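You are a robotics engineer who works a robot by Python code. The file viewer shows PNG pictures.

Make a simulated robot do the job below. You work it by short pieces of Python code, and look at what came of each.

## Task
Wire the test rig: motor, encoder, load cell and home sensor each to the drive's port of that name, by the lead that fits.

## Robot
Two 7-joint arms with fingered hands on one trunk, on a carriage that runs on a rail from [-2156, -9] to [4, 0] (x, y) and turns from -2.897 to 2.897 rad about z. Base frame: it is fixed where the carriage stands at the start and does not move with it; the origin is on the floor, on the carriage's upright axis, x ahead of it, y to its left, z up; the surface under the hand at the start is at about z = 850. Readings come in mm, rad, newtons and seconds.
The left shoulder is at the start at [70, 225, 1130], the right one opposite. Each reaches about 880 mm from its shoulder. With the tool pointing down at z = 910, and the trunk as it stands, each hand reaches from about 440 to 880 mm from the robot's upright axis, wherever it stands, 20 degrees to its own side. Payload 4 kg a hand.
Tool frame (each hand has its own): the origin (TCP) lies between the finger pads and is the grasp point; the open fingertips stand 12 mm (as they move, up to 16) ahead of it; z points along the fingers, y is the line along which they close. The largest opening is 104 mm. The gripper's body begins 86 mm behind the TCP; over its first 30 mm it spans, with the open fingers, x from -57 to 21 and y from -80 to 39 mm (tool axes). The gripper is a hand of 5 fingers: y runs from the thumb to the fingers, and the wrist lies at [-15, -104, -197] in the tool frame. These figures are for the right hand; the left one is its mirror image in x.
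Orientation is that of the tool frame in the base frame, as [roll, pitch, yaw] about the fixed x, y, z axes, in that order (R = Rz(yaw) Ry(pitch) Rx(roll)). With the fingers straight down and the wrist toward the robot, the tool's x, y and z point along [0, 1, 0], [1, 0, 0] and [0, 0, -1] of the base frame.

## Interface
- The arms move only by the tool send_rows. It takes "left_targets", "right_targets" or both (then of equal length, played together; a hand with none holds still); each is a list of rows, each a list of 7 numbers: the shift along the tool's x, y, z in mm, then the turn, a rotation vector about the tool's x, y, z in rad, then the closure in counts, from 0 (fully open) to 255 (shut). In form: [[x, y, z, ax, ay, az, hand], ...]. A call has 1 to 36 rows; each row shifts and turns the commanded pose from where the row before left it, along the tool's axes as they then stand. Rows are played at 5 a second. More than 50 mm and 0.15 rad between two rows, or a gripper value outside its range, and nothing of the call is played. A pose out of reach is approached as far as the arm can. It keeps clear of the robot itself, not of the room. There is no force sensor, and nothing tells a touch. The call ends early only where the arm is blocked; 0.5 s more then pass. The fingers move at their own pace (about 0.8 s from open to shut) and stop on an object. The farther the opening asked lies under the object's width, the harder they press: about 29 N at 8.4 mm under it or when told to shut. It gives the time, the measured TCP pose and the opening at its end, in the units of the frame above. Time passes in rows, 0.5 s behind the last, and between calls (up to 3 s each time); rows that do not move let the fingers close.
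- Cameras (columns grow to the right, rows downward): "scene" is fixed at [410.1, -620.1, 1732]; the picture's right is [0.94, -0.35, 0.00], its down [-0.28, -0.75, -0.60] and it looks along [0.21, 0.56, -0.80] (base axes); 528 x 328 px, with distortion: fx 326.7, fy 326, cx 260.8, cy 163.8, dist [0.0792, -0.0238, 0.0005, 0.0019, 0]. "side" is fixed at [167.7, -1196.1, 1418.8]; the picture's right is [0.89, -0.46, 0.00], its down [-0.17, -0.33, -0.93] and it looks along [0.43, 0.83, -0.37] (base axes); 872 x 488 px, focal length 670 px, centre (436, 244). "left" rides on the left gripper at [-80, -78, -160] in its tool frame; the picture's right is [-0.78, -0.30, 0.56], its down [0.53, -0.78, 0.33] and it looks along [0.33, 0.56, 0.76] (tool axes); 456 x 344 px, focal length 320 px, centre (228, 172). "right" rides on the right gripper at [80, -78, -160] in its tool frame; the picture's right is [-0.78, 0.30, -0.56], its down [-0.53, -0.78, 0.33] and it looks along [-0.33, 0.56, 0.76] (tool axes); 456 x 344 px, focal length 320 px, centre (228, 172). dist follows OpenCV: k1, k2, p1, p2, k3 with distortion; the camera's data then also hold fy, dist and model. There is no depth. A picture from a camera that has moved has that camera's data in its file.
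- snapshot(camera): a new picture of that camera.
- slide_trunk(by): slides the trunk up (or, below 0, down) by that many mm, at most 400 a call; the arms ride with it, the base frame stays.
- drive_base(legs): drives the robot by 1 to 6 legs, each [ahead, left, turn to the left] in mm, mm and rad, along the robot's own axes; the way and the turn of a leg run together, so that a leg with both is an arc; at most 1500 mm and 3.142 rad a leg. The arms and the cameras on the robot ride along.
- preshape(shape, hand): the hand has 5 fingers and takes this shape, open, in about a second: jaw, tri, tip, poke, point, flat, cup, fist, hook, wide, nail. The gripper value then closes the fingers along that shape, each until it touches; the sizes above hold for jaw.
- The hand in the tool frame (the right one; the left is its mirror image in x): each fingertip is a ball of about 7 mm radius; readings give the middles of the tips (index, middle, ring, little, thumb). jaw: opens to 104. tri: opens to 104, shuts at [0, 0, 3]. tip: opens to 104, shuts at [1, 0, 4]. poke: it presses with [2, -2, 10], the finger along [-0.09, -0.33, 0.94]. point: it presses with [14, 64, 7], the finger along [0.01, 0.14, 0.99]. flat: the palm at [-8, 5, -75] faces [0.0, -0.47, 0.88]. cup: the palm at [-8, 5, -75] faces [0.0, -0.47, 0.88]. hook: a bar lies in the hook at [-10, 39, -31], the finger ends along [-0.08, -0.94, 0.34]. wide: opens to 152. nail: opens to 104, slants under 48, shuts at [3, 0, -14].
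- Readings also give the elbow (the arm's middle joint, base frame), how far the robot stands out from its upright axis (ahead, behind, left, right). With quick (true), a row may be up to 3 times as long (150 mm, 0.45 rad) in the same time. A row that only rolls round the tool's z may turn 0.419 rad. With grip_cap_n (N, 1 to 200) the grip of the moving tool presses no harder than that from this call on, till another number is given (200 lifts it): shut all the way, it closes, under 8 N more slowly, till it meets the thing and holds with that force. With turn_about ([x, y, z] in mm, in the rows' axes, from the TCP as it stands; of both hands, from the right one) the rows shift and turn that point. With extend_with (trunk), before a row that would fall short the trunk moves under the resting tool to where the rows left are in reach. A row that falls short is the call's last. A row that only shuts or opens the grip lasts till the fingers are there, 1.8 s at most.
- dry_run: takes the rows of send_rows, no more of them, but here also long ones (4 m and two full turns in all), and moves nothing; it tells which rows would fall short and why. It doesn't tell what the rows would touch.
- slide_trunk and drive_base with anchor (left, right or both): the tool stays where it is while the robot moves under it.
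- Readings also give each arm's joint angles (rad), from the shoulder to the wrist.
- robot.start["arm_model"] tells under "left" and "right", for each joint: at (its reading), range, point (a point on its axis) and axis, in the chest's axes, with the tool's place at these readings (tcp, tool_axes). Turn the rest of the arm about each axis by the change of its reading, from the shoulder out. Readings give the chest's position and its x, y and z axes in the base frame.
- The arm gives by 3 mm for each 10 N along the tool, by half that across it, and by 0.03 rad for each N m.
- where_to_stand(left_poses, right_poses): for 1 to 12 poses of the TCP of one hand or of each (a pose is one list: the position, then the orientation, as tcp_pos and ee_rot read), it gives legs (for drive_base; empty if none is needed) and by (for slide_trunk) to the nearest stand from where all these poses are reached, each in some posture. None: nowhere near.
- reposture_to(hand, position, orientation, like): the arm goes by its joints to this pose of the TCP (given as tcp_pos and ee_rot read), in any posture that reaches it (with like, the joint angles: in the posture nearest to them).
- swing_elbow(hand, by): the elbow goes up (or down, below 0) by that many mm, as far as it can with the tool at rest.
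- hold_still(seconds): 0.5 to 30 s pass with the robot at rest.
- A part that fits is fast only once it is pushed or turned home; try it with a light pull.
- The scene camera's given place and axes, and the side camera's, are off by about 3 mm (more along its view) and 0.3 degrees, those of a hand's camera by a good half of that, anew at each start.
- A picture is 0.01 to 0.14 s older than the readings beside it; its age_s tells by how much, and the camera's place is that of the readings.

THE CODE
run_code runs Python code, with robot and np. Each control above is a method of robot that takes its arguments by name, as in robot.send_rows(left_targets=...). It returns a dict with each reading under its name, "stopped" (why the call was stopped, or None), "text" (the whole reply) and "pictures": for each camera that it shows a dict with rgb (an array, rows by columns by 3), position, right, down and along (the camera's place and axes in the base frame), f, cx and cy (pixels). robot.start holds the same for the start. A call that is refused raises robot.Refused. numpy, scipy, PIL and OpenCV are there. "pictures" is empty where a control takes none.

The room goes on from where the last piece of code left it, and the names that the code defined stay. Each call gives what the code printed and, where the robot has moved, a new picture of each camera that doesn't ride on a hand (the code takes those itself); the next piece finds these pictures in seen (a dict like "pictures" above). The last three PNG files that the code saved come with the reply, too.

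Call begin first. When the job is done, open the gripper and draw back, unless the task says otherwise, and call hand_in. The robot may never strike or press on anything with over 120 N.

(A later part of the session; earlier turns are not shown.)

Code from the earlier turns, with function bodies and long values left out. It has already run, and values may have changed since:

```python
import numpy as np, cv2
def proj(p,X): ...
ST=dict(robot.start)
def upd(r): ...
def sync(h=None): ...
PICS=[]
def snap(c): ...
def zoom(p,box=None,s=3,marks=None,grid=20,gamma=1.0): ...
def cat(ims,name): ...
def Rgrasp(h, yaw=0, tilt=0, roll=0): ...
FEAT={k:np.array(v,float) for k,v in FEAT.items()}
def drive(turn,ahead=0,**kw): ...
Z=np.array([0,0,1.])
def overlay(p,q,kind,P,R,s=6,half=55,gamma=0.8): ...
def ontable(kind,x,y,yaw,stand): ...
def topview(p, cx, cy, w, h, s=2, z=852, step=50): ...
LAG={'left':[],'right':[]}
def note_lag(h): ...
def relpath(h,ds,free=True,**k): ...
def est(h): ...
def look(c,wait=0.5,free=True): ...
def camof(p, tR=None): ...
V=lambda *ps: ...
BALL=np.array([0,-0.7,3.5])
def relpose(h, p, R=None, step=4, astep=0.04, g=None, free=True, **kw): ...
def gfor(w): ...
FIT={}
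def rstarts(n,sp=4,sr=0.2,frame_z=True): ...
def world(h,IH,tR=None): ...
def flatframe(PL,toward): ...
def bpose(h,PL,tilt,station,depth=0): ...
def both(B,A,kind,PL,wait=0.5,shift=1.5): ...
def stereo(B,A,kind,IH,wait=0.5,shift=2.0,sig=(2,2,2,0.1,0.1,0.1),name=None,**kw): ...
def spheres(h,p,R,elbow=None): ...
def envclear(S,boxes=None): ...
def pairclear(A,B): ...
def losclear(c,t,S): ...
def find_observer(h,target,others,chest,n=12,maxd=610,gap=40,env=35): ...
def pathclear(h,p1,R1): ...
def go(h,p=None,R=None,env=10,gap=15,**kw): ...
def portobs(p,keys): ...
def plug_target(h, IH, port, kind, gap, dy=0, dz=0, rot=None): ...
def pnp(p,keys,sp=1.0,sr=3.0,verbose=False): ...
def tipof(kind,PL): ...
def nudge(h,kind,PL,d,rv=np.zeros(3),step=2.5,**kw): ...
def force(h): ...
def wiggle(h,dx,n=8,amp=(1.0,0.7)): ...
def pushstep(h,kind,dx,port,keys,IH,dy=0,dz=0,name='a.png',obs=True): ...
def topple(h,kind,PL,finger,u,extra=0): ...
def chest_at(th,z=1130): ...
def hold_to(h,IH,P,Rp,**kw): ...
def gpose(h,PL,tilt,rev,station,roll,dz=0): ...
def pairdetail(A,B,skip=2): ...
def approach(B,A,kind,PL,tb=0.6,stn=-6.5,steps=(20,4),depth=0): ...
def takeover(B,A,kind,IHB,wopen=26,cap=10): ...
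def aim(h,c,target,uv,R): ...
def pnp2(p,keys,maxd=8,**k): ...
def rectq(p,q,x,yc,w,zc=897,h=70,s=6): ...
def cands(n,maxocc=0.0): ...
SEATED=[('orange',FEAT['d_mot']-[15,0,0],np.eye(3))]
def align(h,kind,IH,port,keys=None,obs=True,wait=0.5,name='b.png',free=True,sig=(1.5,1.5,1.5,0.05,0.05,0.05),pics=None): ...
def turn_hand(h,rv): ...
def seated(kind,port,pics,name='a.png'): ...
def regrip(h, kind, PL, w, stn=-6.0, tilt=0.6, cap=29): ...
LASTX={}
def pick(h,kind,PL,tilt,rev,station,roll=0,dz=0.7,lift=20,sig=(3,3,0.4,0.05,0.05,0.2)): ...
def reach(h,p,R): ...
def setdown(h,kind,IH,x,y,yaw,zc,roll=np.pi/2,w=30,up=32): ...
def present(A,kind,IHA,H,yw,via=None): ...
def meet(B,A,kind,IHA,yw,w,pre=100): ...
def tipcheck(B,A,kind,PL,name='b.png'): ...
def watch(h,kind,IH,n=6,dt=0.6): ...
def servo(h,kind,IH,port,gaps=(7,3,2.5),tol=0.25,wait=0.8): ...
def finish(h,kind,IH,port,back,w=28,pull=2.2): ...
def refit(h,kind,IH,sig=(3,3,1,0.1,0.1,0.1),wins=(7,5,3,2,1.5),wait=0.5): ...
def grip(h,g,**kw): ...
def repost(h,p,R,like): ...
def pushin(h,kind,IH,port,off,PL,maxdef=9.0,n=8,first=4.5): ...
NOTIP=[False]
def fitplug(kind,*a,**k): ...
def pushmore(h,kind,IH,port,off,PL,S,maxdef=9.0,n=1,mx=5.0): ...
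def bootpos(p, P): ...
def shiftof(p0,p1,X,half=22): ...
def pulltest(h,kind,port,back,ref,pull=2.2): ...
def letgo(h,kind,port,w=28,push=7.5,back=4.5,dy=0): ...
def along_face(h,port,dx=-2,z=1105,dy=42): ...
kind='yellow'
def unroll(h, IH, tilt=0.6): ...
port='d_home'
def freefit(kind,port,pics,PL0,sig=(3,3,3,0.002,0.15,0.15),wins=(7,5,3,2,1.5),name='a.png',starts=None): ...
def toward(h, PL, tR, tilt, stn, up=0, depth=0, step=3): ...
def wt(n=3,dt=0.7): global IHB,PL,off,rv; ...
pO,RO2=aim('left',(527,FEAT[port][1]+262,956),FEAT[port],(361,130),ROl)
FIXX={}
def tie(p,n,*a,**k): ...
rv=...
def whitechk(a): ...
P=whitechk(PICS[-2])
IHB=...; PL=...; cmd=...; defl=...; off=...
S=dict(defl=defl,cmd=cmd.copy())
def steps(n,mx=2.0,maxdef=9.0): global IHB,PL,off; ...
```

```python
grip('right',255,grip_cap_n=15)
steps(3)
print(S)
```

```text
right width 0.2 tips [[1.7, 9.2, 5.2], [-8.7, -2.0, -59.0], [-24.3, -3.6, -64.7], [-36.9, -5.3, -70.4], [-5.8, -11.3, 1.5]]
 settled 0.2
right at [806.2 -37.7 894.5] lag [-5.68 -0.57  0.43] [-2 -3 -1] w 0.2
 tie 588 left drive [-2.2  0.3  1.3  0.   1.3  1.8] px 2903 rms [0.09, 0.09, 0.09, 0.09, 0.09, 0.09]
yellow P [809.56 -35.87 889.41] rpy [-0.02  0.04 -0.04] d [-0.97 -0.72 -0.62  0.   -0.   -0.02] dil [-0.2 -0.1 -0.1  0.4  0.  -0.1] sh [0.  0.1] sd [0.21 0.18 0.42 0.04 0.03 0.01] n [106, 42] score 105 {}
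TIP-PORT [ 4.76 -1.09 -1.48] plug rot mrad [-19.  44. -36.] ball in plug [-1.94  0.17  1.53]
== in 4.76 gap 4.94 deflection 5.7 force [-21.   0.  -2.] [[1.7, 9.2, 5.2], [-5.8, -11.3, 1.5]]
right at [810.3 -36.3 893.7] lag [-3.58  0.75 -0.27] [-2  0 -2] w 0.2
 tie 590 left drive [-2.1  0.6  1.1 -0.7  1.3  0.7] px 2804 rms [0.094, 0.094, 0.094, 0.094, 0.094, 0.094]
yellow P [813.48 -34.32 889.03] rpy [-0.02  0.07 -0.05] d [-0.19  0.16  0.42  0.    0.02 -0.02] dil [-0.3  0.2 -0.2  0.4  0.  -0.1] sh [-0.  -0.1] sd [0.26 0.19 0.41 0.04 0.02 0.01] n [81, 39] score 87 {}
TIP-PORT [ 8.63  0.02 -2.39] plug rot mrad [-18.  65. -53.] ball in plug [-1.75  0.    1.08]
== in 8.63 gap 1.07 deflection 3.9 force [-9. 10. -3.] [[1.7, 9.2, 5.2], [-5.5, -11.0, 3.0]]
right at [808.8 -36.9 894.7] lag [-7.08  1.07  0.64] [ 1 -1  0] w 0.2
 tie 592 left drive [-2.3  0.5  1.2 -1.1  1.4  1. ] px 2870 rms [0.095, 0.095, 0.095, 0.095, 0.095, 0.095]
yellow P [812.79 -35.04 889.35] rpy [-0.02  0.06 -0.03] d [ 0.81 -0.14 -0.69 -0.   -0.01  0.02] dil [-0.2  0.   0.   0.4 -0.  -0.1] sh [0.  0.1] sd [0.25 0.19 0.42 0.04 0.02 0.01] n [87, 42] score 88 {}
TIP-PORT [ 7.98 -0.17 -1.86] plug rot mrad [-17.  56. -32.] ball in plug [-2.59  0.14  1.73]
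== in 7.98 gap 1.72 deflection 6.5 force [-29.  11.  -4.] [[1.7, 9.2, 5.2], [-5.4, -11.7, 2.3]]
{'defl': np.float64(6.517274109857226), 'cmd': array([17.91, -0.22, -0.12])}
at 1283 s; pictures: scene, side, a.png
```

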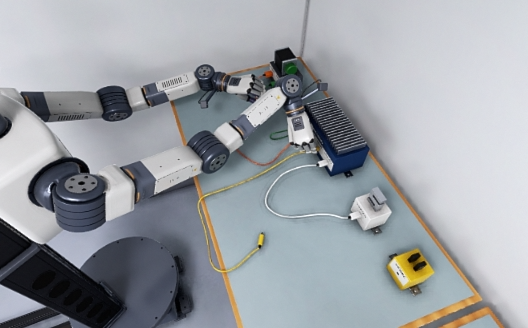

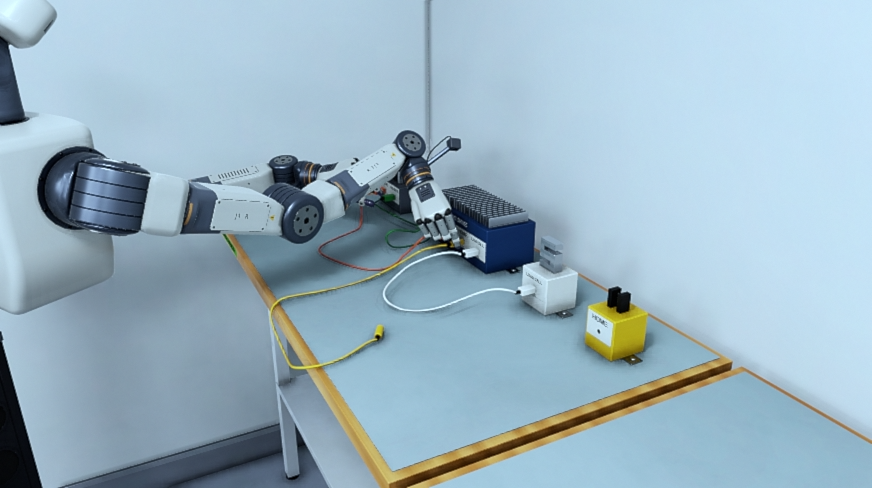

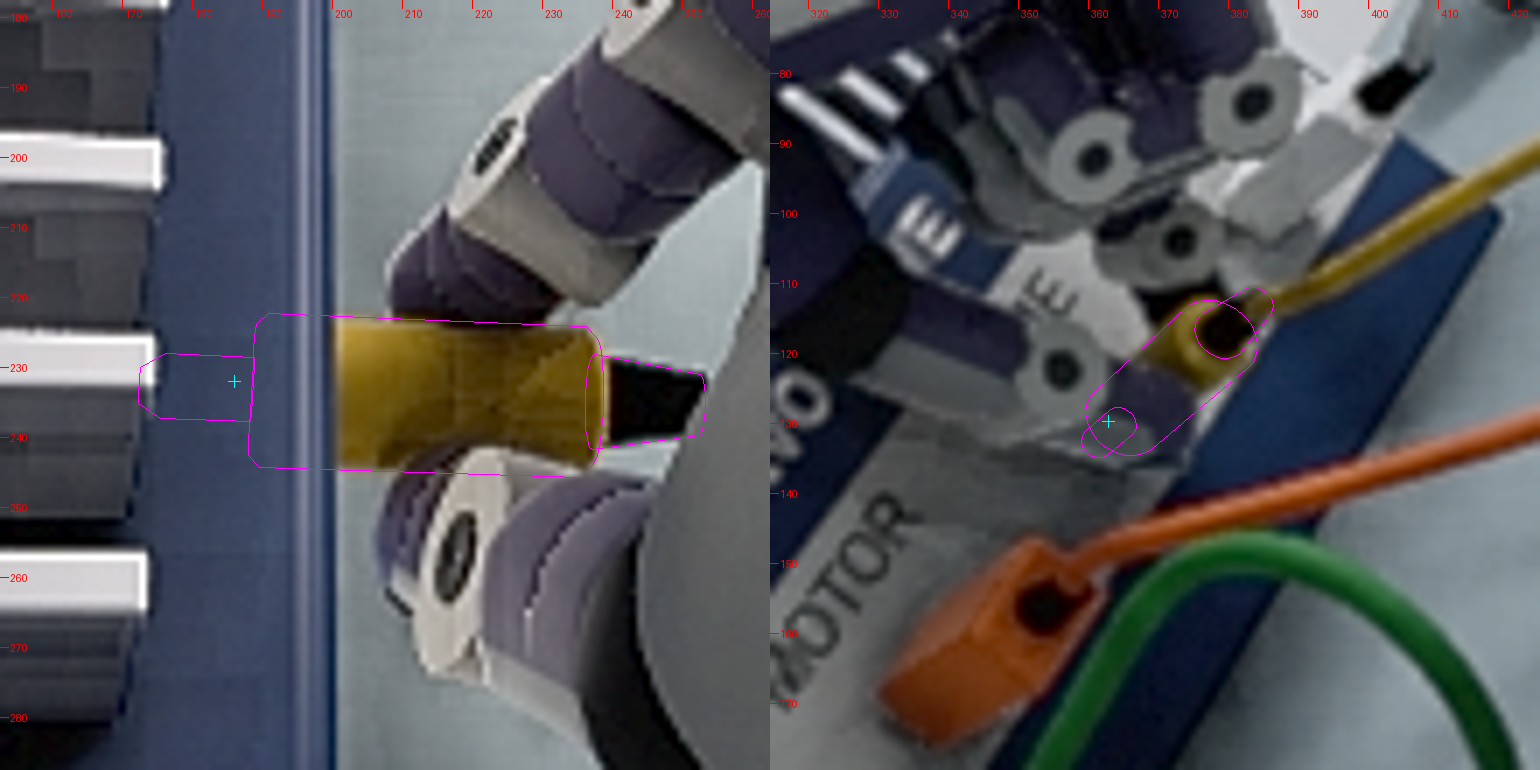

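```python
relpath('right',[[-4.8,0,0.4]],step=1.3,free=False);print(force('right'))
grip('right',gfor(21))
relpath('right',[[-3,0,4],[-8,0,18],[-25,0,30]],step=5,free=False)
FIXX.clear();LASTX.clear()
t,R=est('right');go('right',t,Rgrasp('right',0,0.55),step=6,g=gfor(26));print(ST['right_elbow'])
a=look('right',0.8);b=look('left',0);NOTIP[0]=True
try: PLh,tR=freefit(kind,port,[a,b],(FEAT[port]-[16,0,0],np.eye(3)),sig=(3,0.7,0.7,0.002,0.05,0.05),wins=(4,3,2,1.5))
finally: NOTIP[0]=False
print('gap',FEAT[port][0]-PLh[0][0]-15)
cat([zoom(p_,np.r_[proj(camof(p_),PLh[0])-45,proj(camof(p_),PLh[0])+45],s=8,gamma=0.7,grid=10) for p_ in (a,b)],'b.png')
```

```text
right at [808.7 -37.2 893.7] lag [-2.38  0.77 -0.76] [-1 -4  0] w 0.2
[-1.67 10.14 -3.82]
right width 24.1 tips [[0.0, 18.4, 4.2], [-9.1, -3.7, -46.6], [-24.9, -6.0, -56.7], [-36.9, -9.7, -61.2], [-0.5, -20.2, 3.2]]
right at [773.2 -38.6 945.8] lag [-1.88 -0.63 -0.66] [ 0 -4  2] w 23.9
right at [771.9 -37.6 946.4] err [-0.98  1.09 -0.05] [-2  6  1] w 27.3 elb [408.3, -9.9, 918.2]
[408.3, -9.9, 918.2]
 tie 593 right drive [ 0.1 -0.2 -1.1  2.9 -1.9 -4.9] px 2589 rms [0.088, 0.088, 0.088, 0.088, 0.088, 0.088]
 tie 594 left drive [-1.5  0.9  0.2 -1.   2.8  0.8] px 4429 rms [0.08, 0.08]
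yellow P [814.61 -35.37 889.83] rpy [-0.   -0.01  0.  ] d [ 1.15  0.3   0.    0.   -0.01  0.  ] dil [ 0.1  0.  -0.  -0.3 -0.  -0. ] sh [-0.  0.] sd [0.15 0.13 0.28 0.   0.02 0.01] n [109, 69] score 144 {}
tip-port [9.85 0.4  0.19] ball in plug [-39.69  -0.43  53.53]
gap -0.14999383661188403
at 1291 s; pictures: scene, side, a.png, b.png
```

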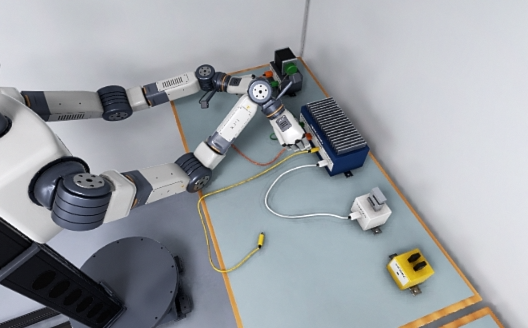

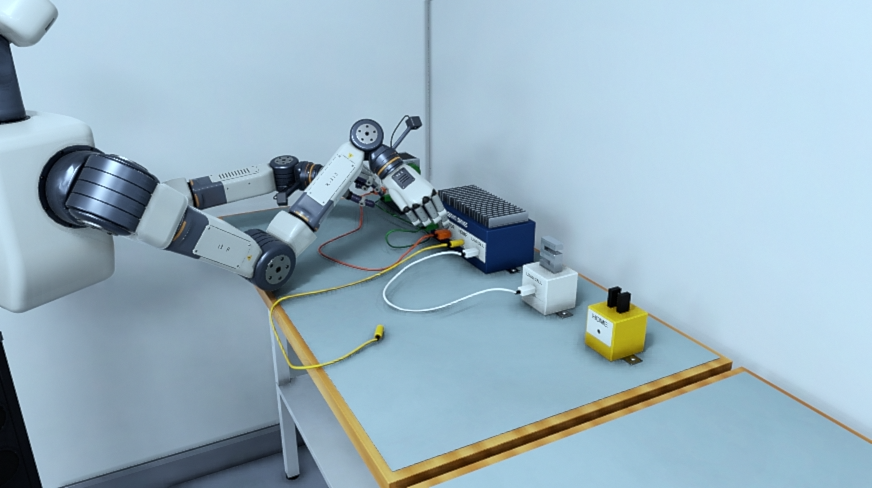

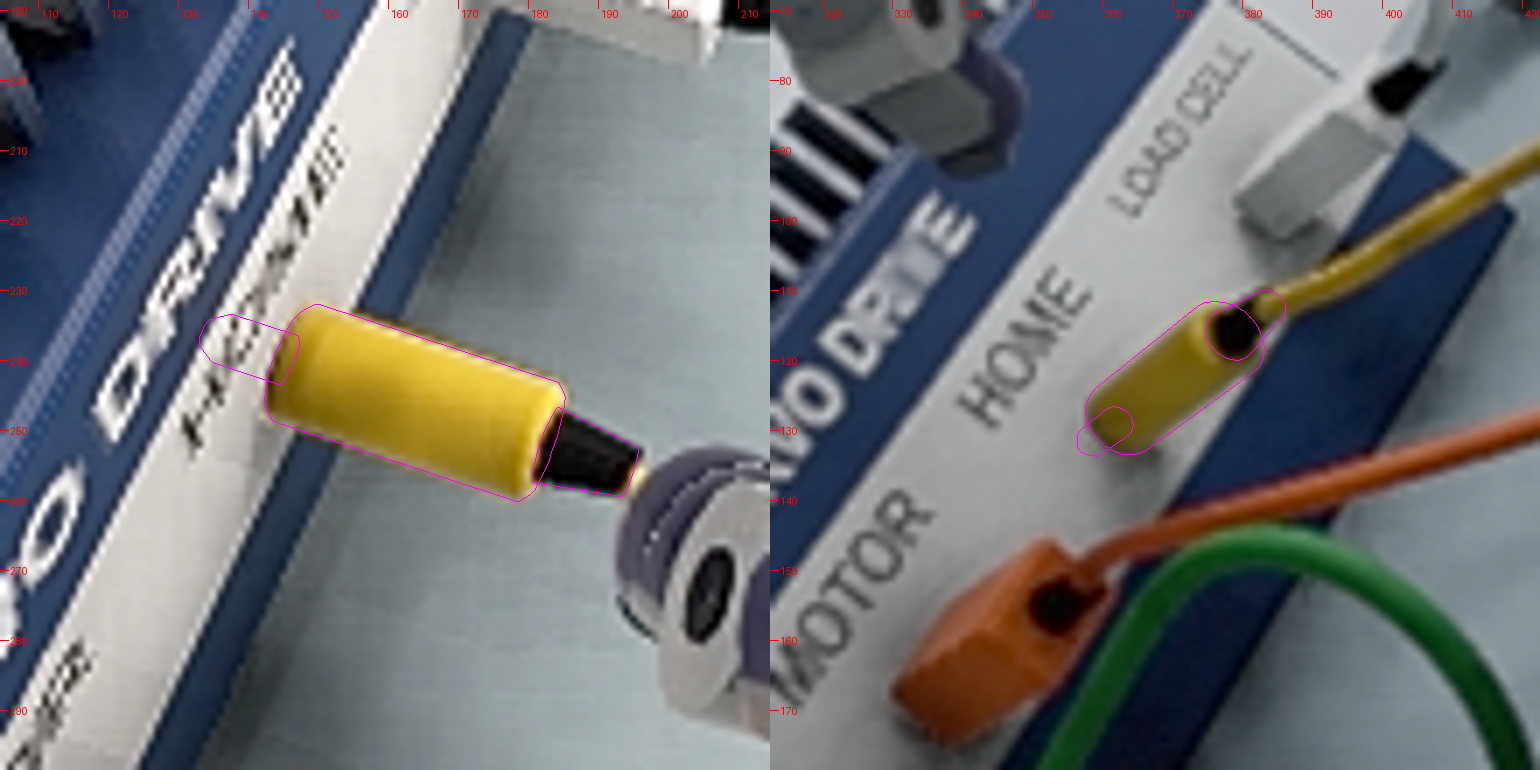

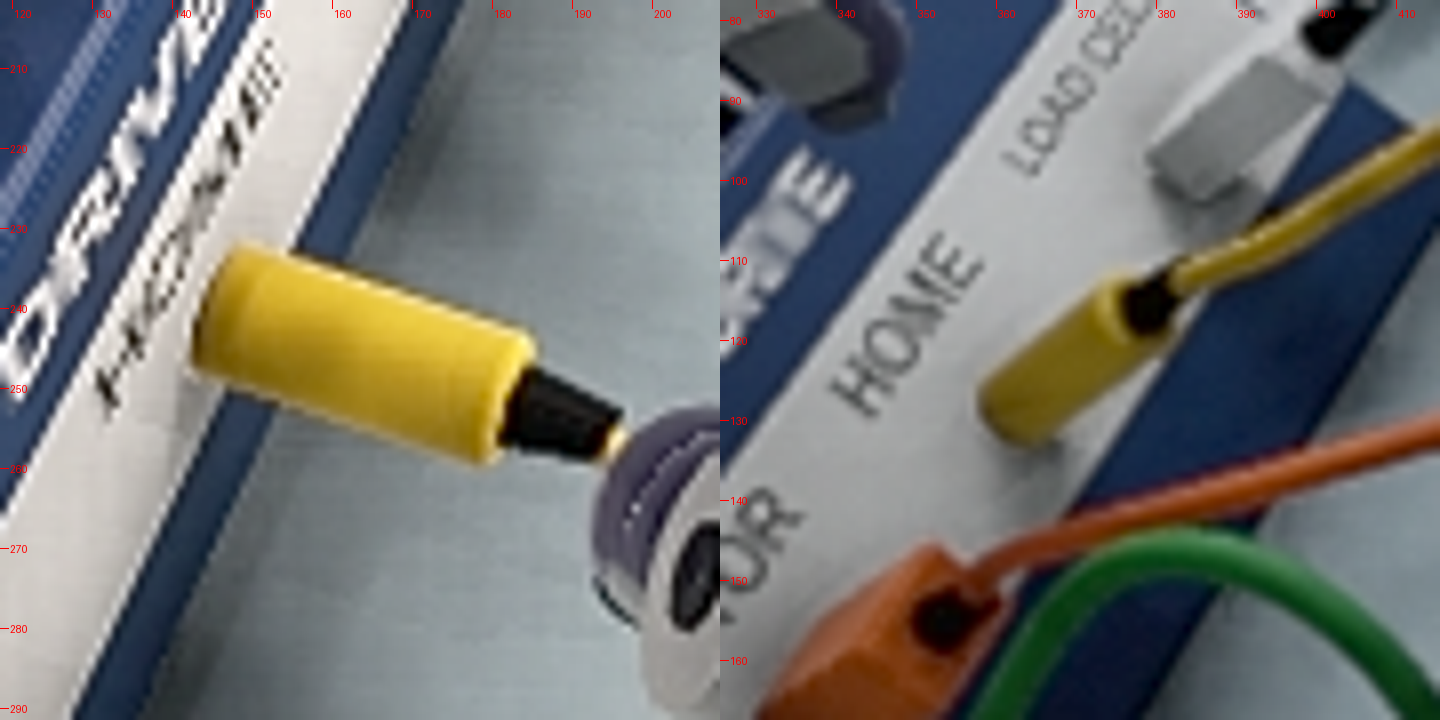

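```python
r=upd(robot.slide_trunk(by=40,anchor='both'));print(r.get('stopped'));sync()
drive(0.38-ST['robot x, y, heading'][2],anchor='both')
LAG['right']=[];LAG['left']=[];note_lag('right');note_lag('left');LASTX.clear()
def ff(sig=(1.5,0.7,0.7,0.002,0.03,0.03),free=True,name='a.png'):
    global PLh,tR
    a=look('right',0.8,free=free);b=look('left',0);NOTIP[0]=True
    try: PLh,tR=freefit(kind,port,[a,b],PLh,sig=sig,wins=(4,3,2,1.5),name=name)
    finally: NOTIP[0]=False
    print('gap',round(FEAT[port][0]-PLh[0][0]-15,2))
ff()
for up in (18,4,0):
    p,R=toward('right',(PLh[0],np.eye(3)),tR,0.55,-6.5,up);relpose('right',p+[0,-1.2,0],R,step=4 if up>10 else 2.5);print(ST['right_elbow']);ff()
```

```text
None
base [-4.3, 2.2, 0.377] chest [-0.4, 0.4, 1163.3] L [717.5, 178.6, 945.2] [234.0, 340.8, 960.5] R [772.8, -39.9, 947.3] [384.5, -34.3, 974.6]
 tie 595 right drive [-0.3  0.2 -0.6  3.5 -2.3 -5.6] px 2565 rms [0.09, 0.09, 0.09, 0.089, 0.09, 0.09]
 tie 596 left drive [-1.3  1.5 -0.   0.5  3.1  2.4] px 4421 rms [0.077, 0.077]
yellow P [814.67 -35.37 889.86] rpy [-0.   -0.01  0.01] d [ 0.06  0.01  0.03 -0.    0.    0.  ] dil [ 0.   0.  -0.  -0.3  0.  -0.1] sh [0. 0.] sd [0.16 0.13 0.28 0.   0.01 0.01] n [107, 69] score 141 {}
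tip-port [9.91 0.49 0.22] ball in plug [-40.07  -2.21  54.1 ]
gap -0.21
env 10.7 pair 53.0 ok
right at [807.7 -38.9 911.1] dlag [ 1.06 -0.85 -0.6 ] [ 2  0 -4] w 27.3
[412.2, -70.2, 985.7]
 tie 597 right drive [-0.9  0.7 -1.5  4.2 -7.3 -5.3] px 2117 rms [0.114, 0.114, 0.113, 0.114, 0.114, 0.114]
 tie 598 left drive [-0.9  1.5 -0.  -0.2  2.1  1.6] px 3135 rms [0.096, 0.096, 0.096, 0.096, 0.096, 0.096]
yellow P [814.7  -35.18 890.15] rpy [-0.   -0.02 -0.  ] d [ 0.03  0.18  0.29  0.   -0.02 -0.01] dil [-0.3 -0.   0.  -0.1 -0.  -0.1] sh [-0. -0.] sd [0.12 0.14 0.31 0.   0.02 0.01] n [119, 70] score 138 {}
tip-port [9.93 0.38 0.92] ball in plug [-5.93 -1.31 17.19]
gap -0.24
env 11.0 pair 49.1 ok
right at [806.2 -37.7 898.6] dlag [-0.16  0.75 -0.21] [ 3 -5 -2] w 27.3
[409.8, -70.7, 981.6]
 tie 599 right drive [-1.   0.6 -1.5  5.  -7.8 -6.3] px 2584 rms [0.132, 0.132, 0.132, 0.132, 0.132, 0.132]
 tie 600 left drive [-0.9  1.2  0.2  0.3  2.   2.2] px 3088 rms [0.114, 0.114, 0.114, 0.114, 0.114, 0.114]
yellow P [814.76 -35.15 890.16] rpy [-0.   -0.03 -0.  ] d [ 0.06  0.04  0.02 -0.   -0.    0.  ] dil [-0.4 -0.   0.  -0.3  0.  -0.2] sh [ 0. -0.] sd [0.13 0.15 0.34 0.   0.02 0.01] n [132, 50] score 143 {}
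tip-port [10.    0.46  0.99] ball in plug [-6.48 -1.01  4.23]
gap -0.3
env 10.8 pair 48.0 ok
right at [804.3 -39.1 894. ] dlag [-2.24 -0.69 -0.91] [-4  0 -3] w 27.3
[410.8, -70.3, 976.9]
 tie 601 right drive [-1.4  0.2 -1.4  4.7 -5.5 -5.9] px 2835 rms [0.137, 0.137, 0.148, 0.137, 0.138, 0.137]
 tie 602 left drive [-1.   1.3  0.2  0.2  1.8  2.1] px 3100 rms [0.115, 0.115, 0.115, 0.115, 0.115, 0.115]
yellow P [814.68 -35.01 890.1 ] rpy [-0.   -0.02 -0.  ] d [-0.08  0.14 -0.07 -0.    0.    0.  ] dil [-0.3  0.   0.  -0.2  0.  -0.2] sh [ 0. -0.] sd [0.11 0.16 0.35 0.   0.02 0.01] n [137, 43] score 141 {}
tip-port [9.92 0.65 0.81] ball in plug [-7.72 -1.92  0.24]
gap -0.23
at 1303 s; pictures: scene, side, a.png
```

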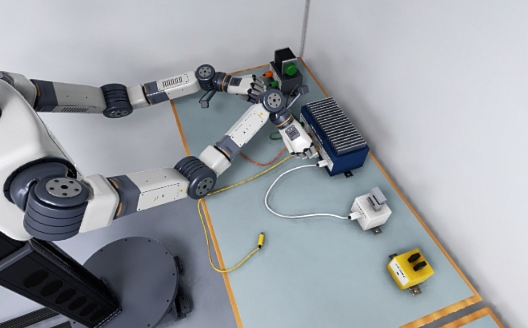

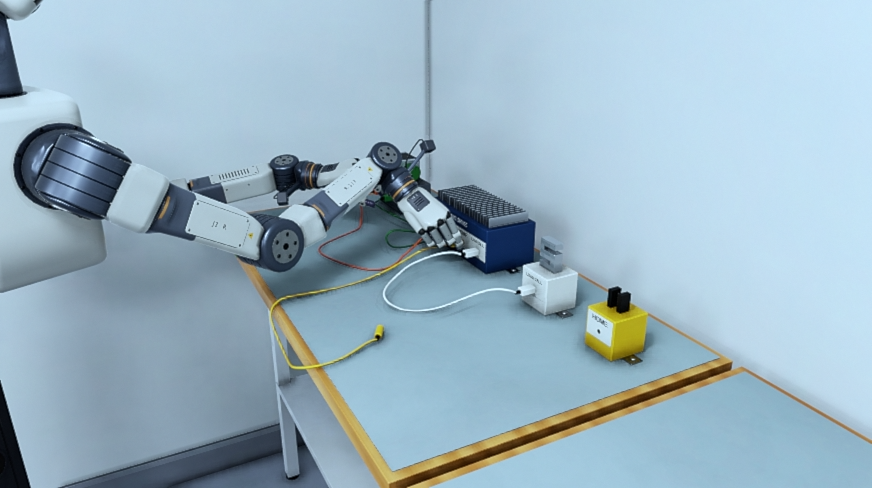

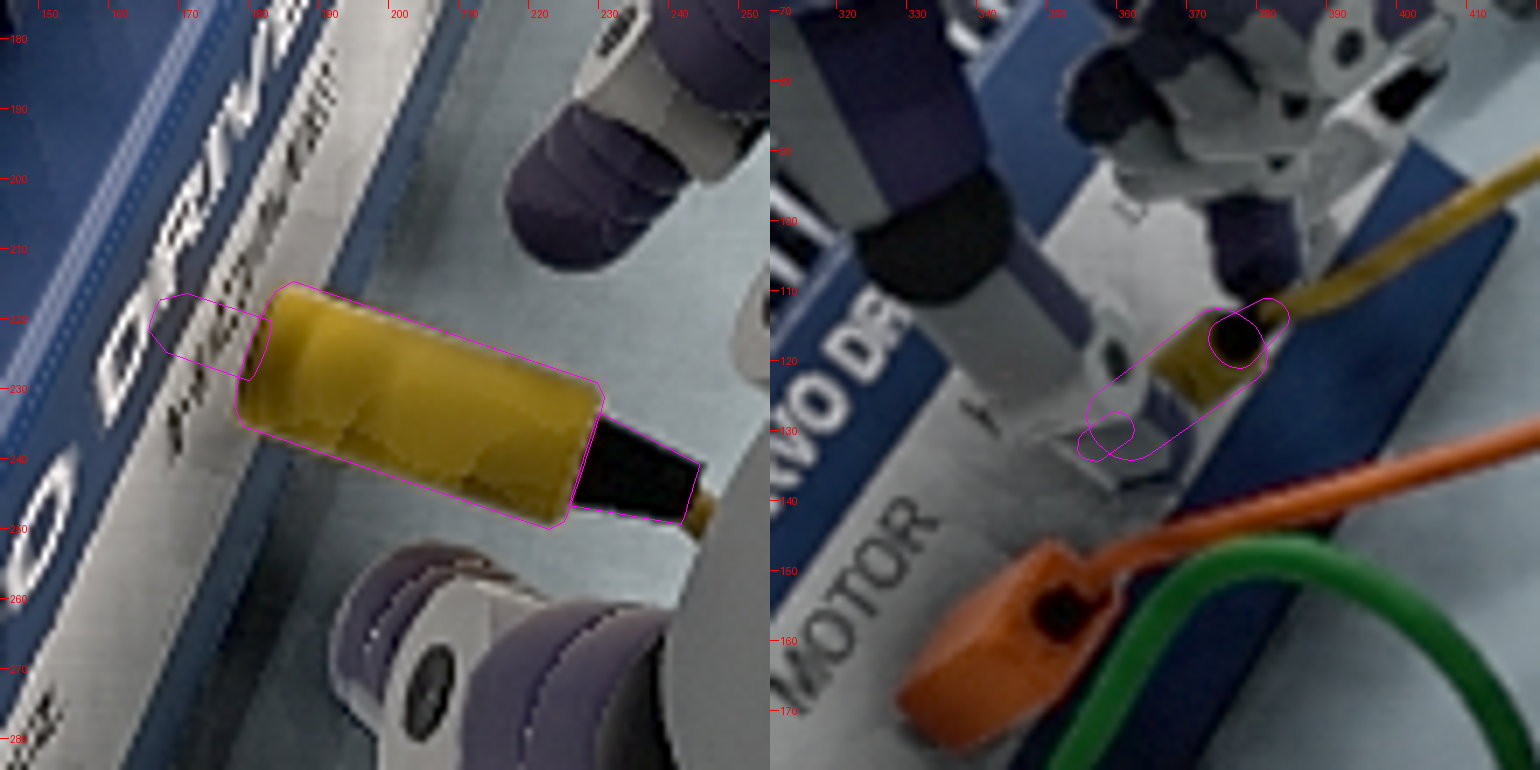

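```python
grip('right',255,grip_cap_n=14);ff(free=False)
relpath('right',[[4,0,-0.5]],step=1.2,free=False);print('push',force('right'));ff(free=False)
relpath('right',[[-4,0,0.5],[-2.5,0,0.3]],step=1.2,free=False);print('pull',force('right'));ff(free=False,name='b.png')
print(np.array(ST['right_fingertips'])[[0,4]].tolist())
```

```text
right width 7.4 tips [[1.0, 8.0, 3.6], [-8.0, -4.2, -50.4], [-24.5, -6.3, -58.1], [-36.4, -8.0, -65.0], [-0.4, -12.9, 2.9]]
 settled 6.6
 tie 603 right drive [-0.3  0.7 -1.   5.1 -5.  -3.8] px 2753 rms [0.129, 0.129, 0.129, 0.129, 0.129, 0.129]
 tie 604 left drive [-1.2  1.3  0.3  0.4  1.2  1.8] px 3055 rms [0.107, 0.107, 0.107, 0.107, 0.107, 0.107]
yellow P [814.65 -34.87 890.32] rpy [-0.   -0.03  0.  ] d [-0.04  0.14  0.23 -0.   -0.    0.  ] dil [-0.2 -0.   0.1  0.1  0.  -0.2] sh [ 0.  -0.1] sd [0.15 0.18 0.36 0.   0.02 0.01] n [101, 44] score 99 {}
tip-port [9.88 0.83 1.11] ball in plug [-7.7  -1.8   0.15]
gap -0.19
right at [808.3 -39.3 895.8] lag [-2.41 -0.6   1.89] [-1  0 -1] w 7.0
push [-7.45 -4.99  3.84]
 tie 605 right drive [-1.5  1.  -1.   3.9 -5.8 -3.6] px 2590 rms [0.129, 0.129, 0.132, 0.129, 0.133, 0.129]
 tie 606 left drive [-1.5  1.5  0.9 -0.1  1.1  0.7] px 3077 rms [0.111, 0.111, 0.111, 0.111, 0.111, 0.111]
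yellow P [814.72 -34.97 890.64] rpy [-0.   -0.04  0.01] d [ 0.08 -0.1   0.32 -0.   -0.02  0.01] dil [-0.3  0.  -0.1  0.1 -0.  -0.3] sh [ 0.  -0.1] sd [0.15 0.18 0.36 0.   0.02 0.01] n [91, 45] score 97 {}
tip-port [9.94 1.   1.82] ball in plug [-5.37 -1.97  1.12]
gap -0.27
right at [804.3 -37.5 895.2] lag [0.09 1.2  0.49] [-3 -4  1] w 5.6
pull [4.97 7.03 1.6 ]
 tie 607 right drive [ 0.3 -0.  -1.7  4.7 -3.5 -3.8] px 2790 rms [0.128, 0.128, 0.129, 0.128, 0.129, 0.128]
 tie 608 left drive [-0.9  1.1  0.1  0.3  2.4  1.7] px 3092 rms [0.108, 0.108, 0.108, 0.108, 0.108, 0.108]
yellow P [814.4  -34.34 889.85] rpy [-0.   -0.09 -0.01] d [-0.33  0.63 -0.79 -0.   -0.05 -0.03] dil [-0.2 -0.  -0.1  0.2  0.  -0.2] sh [ 0.1 -0.1] sd [0.16 0.19 0.39 0.   0.02 0.01] n [85, 45] score 86 {}
tip-port [9.54 0.96 2.16] ball in plug [-7.75 -1.8   0.91]
gap 0.06
[[1.4, 7.6, 3.7], [0.5, -12.6, 2.9]]
at 1311 s; pictures: scene, side, a.png, b.png
```

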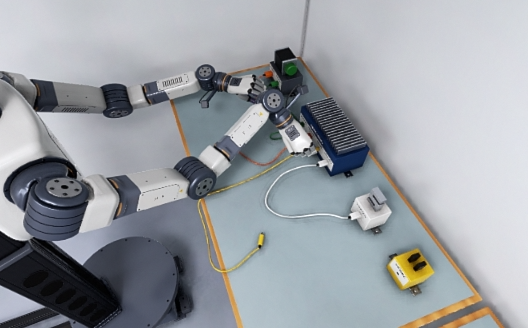

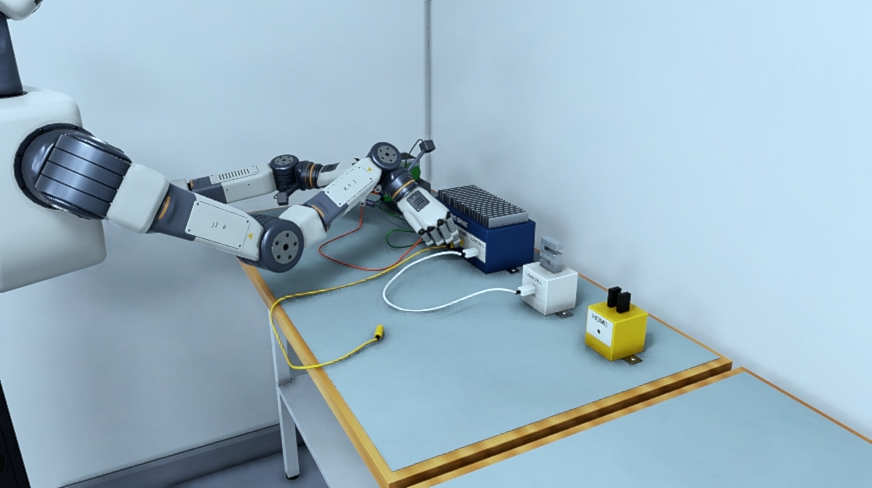

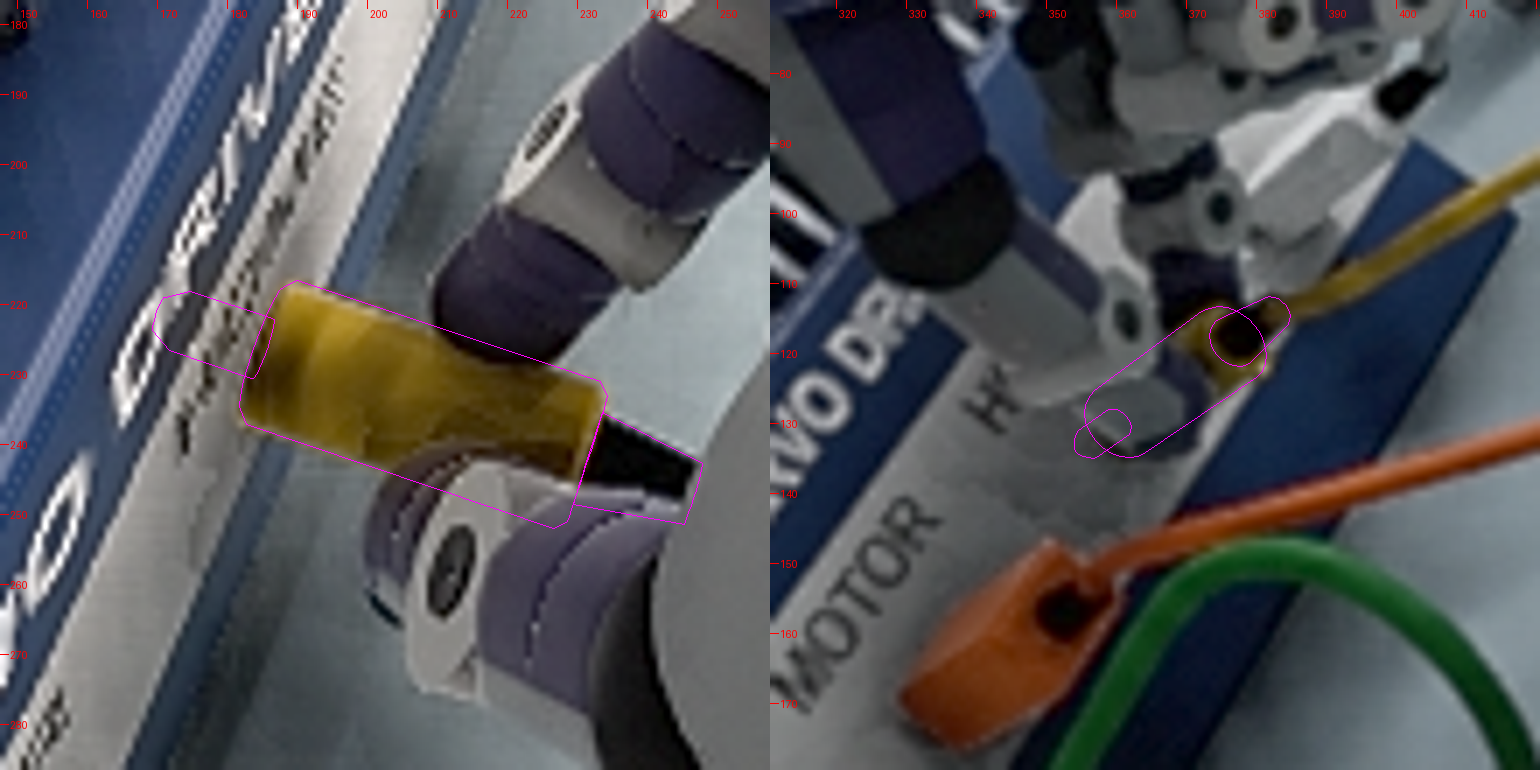

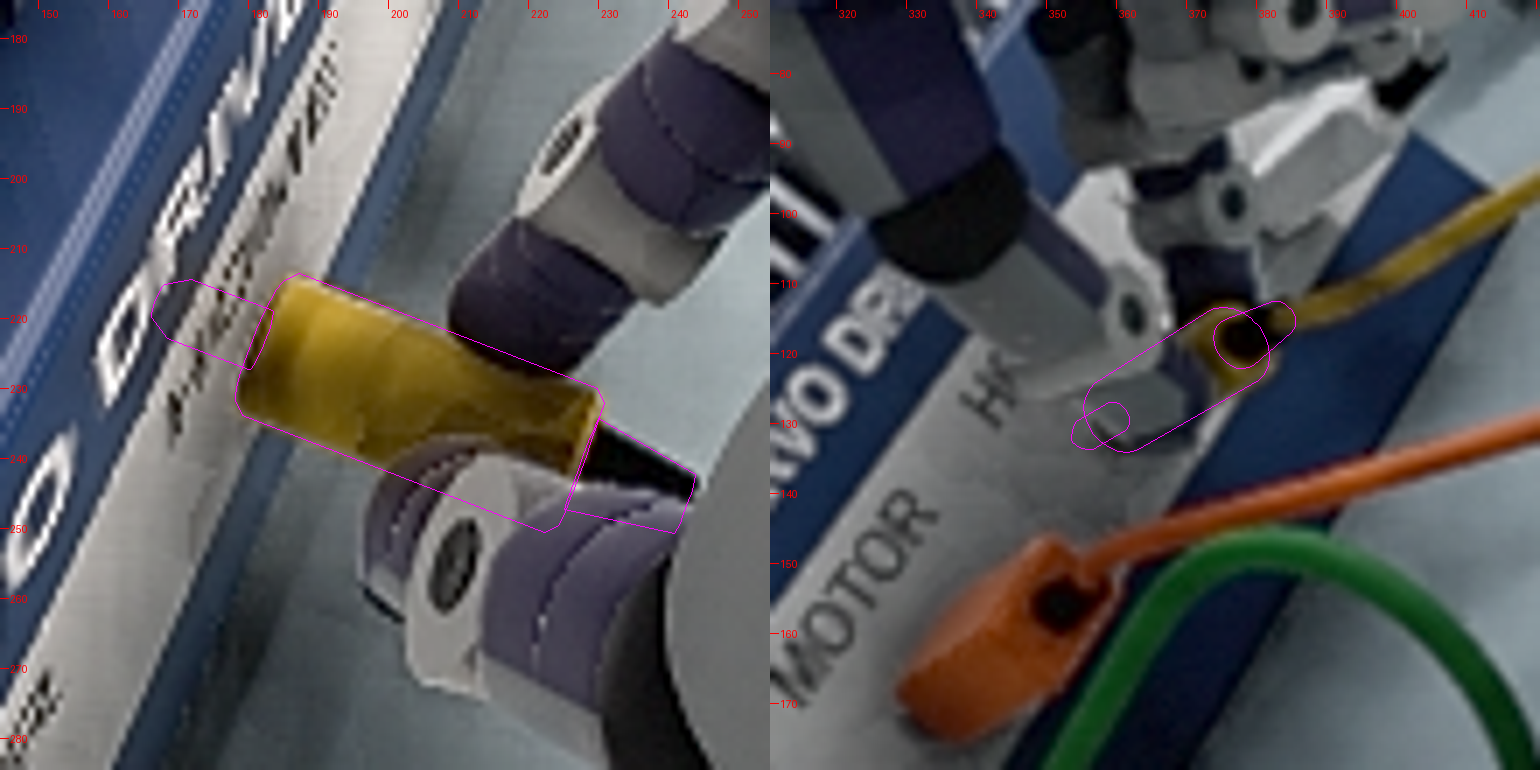

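```python
PL=letgo('right',kind,port,w=26,push=7,back=4.5)
print(len(SEATED))
```

```text
right at [806.4 -38.6 894.6] lag [-4.81  0.1   0.89] [-3  1 -2] w 5.9
push [-22.81  -0.32  -3.91]
right at [805.9 -37.3 895.4] lag [-0.81  1.4   0.89] [-2 -1  0] w 7.6
right width 26.8 tips [[0.6, 21.4, 4.6], [-7.9, -2.9, -49.0], [-24.9, -5.9, -58.0], [-36.8, -7.9, -62.8], [-0.4, -21.6, 2.5]]
right at [774.  -38.9 955.7] lag [ 0.29 -0.2   1.19] [-2 -1  0] w 26.8
 tie 609 right drive [ 0.1  0.2 -0.5  0.2 -1.3 -0.8] px 2305 rms [0.092, 0.092, 0.092, 0.092, 0.092, 0.092]
 tie 610 left drive [-1.1  1.   0.3  0.2  2.   1.7] px 4390 rms [0.08, 0.08]
yellow P [814.41 -35.3  889.55] rpy [-0.   -0.03  0.01] d [ 0.25  0.37 -0.27 -0.   -0.03  0.01] dil [ 0.   0.  -0.1 -0.3  0.  -0.1] sh [0.1 0.1] sd [0.19 0.12 0.28 0.05 0.01 0.01] n [93, 69] score 128 {}
GAP to face 0.05
7
at 1320 s; pictures: scene, side, a.png
```

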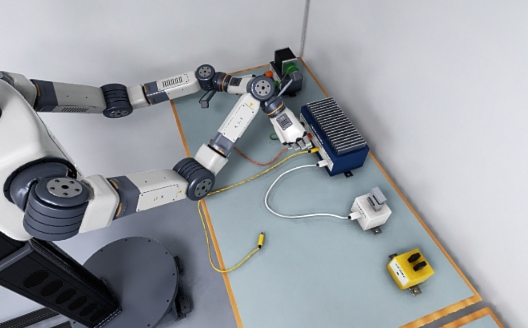

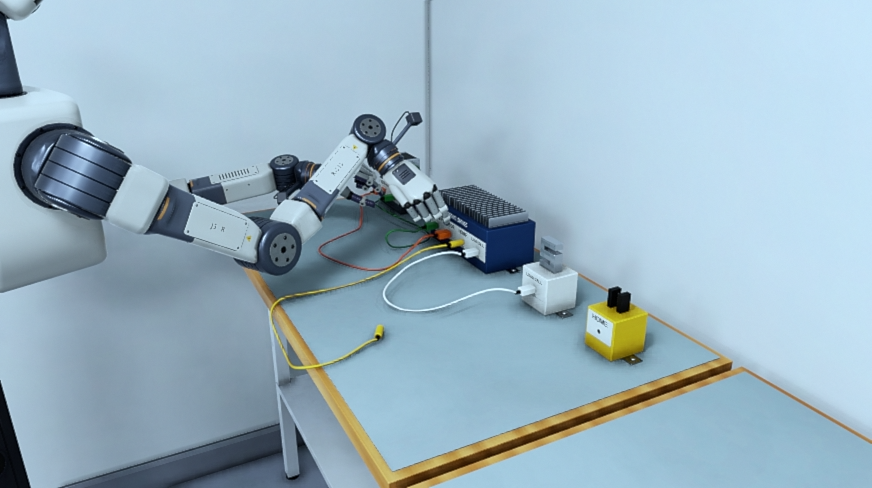

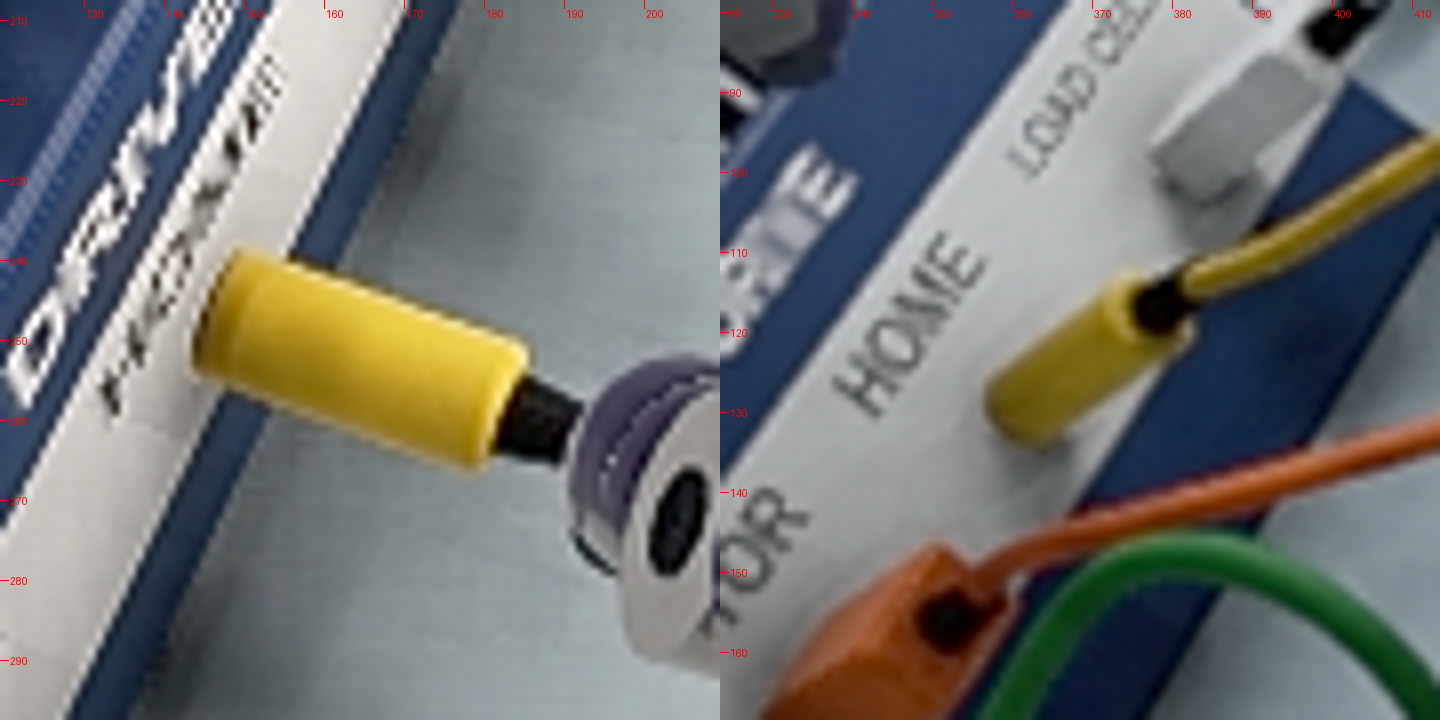

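```python
go('right',(720,-80,1010),Rgrasp('right',0.15,0.55),step=12)
go('left',(680,200,1020),RO2,step=12)
go('right',(660,-200,1020),Rgrasp('right',0.5,0.55),step=15)
drive(-ST['robot x, y, heading'][2],anchor='both')
print(np.round(ST['right_joint angles'],2),np.round(ST['left_joint angles'],2))
s=snap('scene');topview(s,600,-200,700,480,s=2.2).save('a.png')
```

```text
right at [ 718.4  -77.6 1010.4] err [-1.6  2.4  0.4] [0 0 0] w 26.8 elb [391.5, -107.4, 939.6]
left at [ 679.7  201.6 1019.9] err [-0.3  1.6 -0.1] [3 0 5] w 23.7 elb [210.7, 406.3, 972.1]
right at [ 660.8 -198.6 1018.5] err [ 0.8  1.4 -1.5] [ 2 -2 -1] w 26.7 elb [359.2, -192.8, 893.4]
base [-3.4, 2.2, 0.005] chest [0.3, 0.2, 1163.9] L [677.1, 208.3, 1019.4] [222.3, 466.7, 981.6] R [663.4, -191.3, 1018.7] [317.5, -203.3, 926.4]
[ 0.75 -0.05 -0.15  1.79 -0.39 -1.82  1.19] [ 0.64  0.82 -0.52  1.68  1.7  -0.39 -0.97]
at 1330 s; pictures: scene, side, a.png
```

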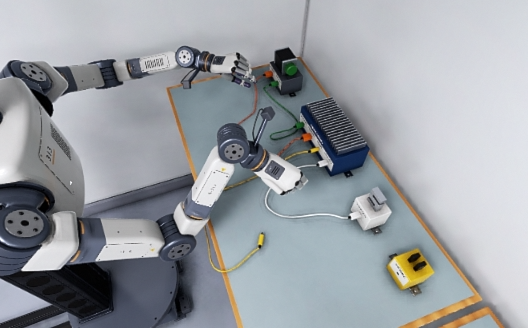

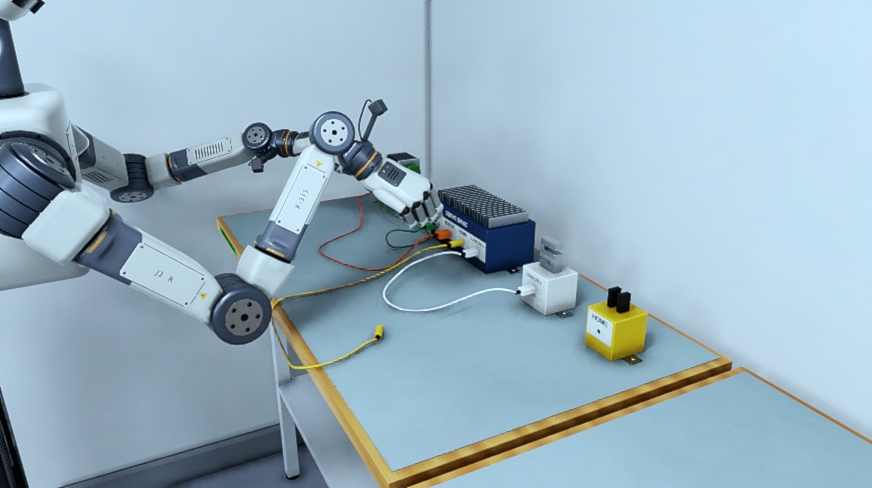

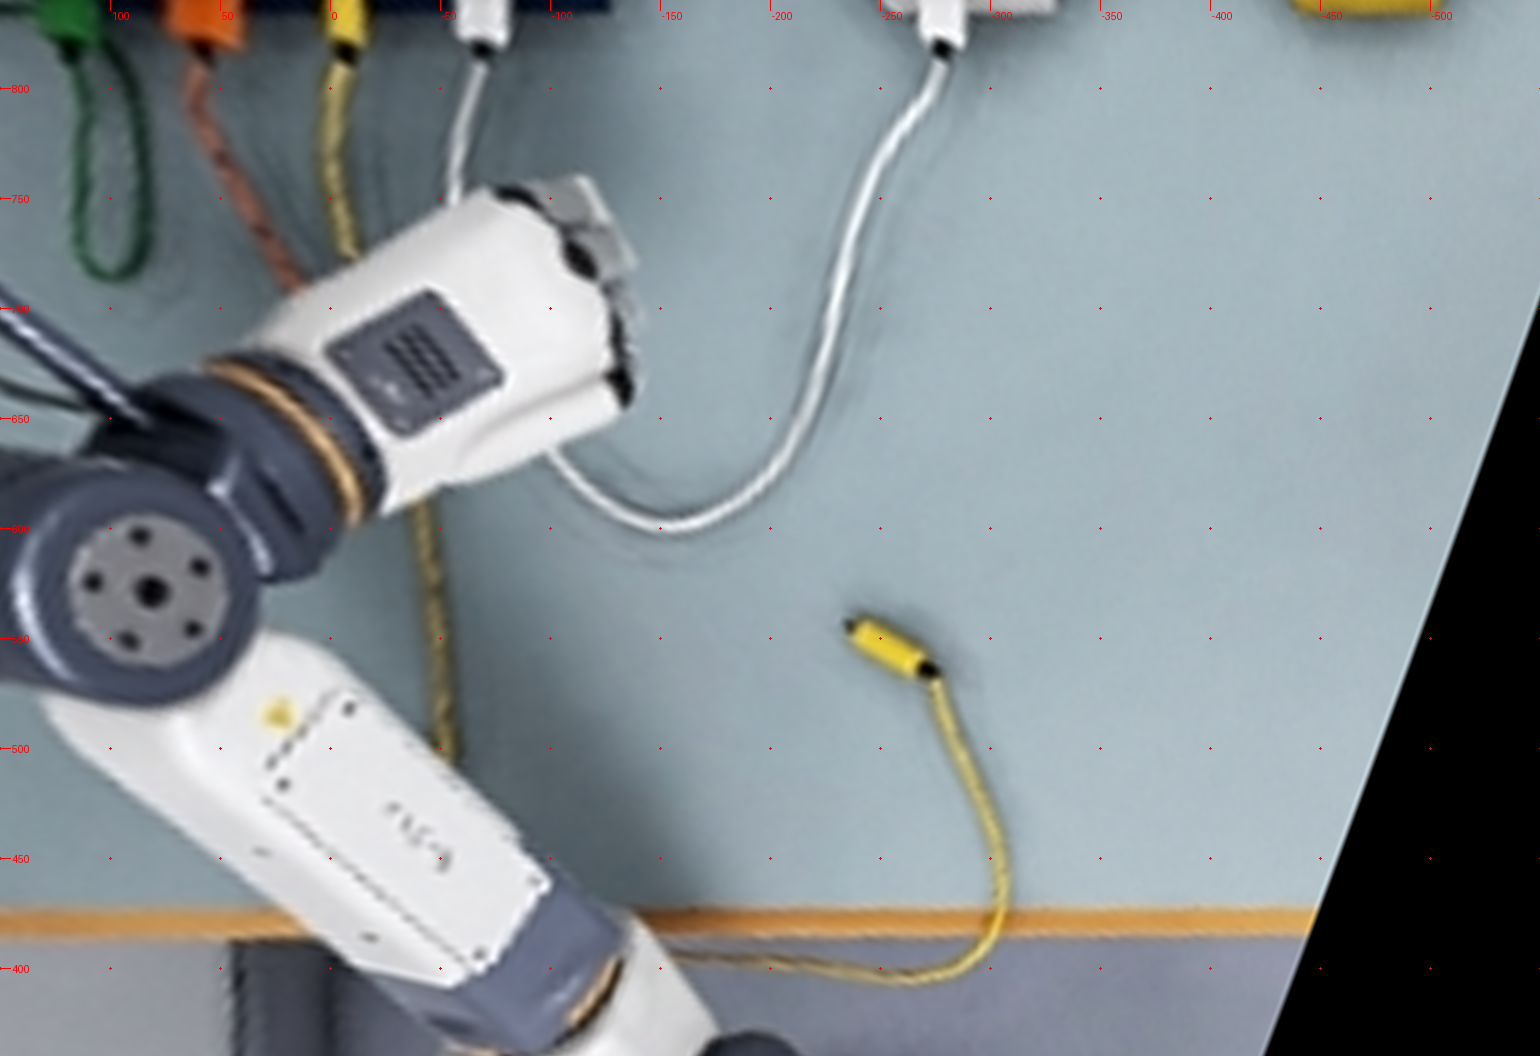

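```python
PLy=ontable(kind,541,-257,1.05,True)
p,R=gpose('right',PLy,0.6,False,-6,0,0.2);print(p,reach('right',p+Z*90,R),reach('right',p,R))
go('right',p+Z*100,R,g=gfor(40),step=15);print(np.round(ST['right_joint angles'],2))
go('right',p+Z*26,R,step=12);print(np.round(ST['right_joint angles'],2))
a=look('right',0.8)
PL=fitplug(kind,V(a),*PLy,sig=(6,6,0.2,.002,.03,.3),wins=(7,5,3,2,1.5),starts=rstarts(8,sr=0.1))
cat([zoom(a,s=2),overlay(a,camof(a),kind,*PL,half=57)],'a.png')
```

```text
[ 537.64 -264.27  859.69] ok ok
right at [ 537.3 -263.2  957.3] err [-0.34  1.07 -2.39] [ 2 -2  1] w 38.0 elb [175.3, -361.9, 871.4]
[ 0.28  0.41  0.12  2.22  0.5  -1.63  0.93]
right at [ 537.1 -265.8  887.2] err [-0.54 -1.53  1.51] [ 2 -2  1] w 38.0 elb [126.6, -353.8, 852.6]
[ 0.11  0.37  0.12  2.15  0.45 -1.41  0.87]
yellow P [ 539.96 -260.61  856.62] rpy [ 1.57 -0.    1.04] d [-1.04 -3.61  0.02  0.   -0.   -0.01] dil [ 0.1 -0.1 -0.1] sh [] sd [0.14 0.16 0.2  0.   0.03 0.01] n [122] score 104 {}
at 1336 s; pictures: scene, side, a.png
```

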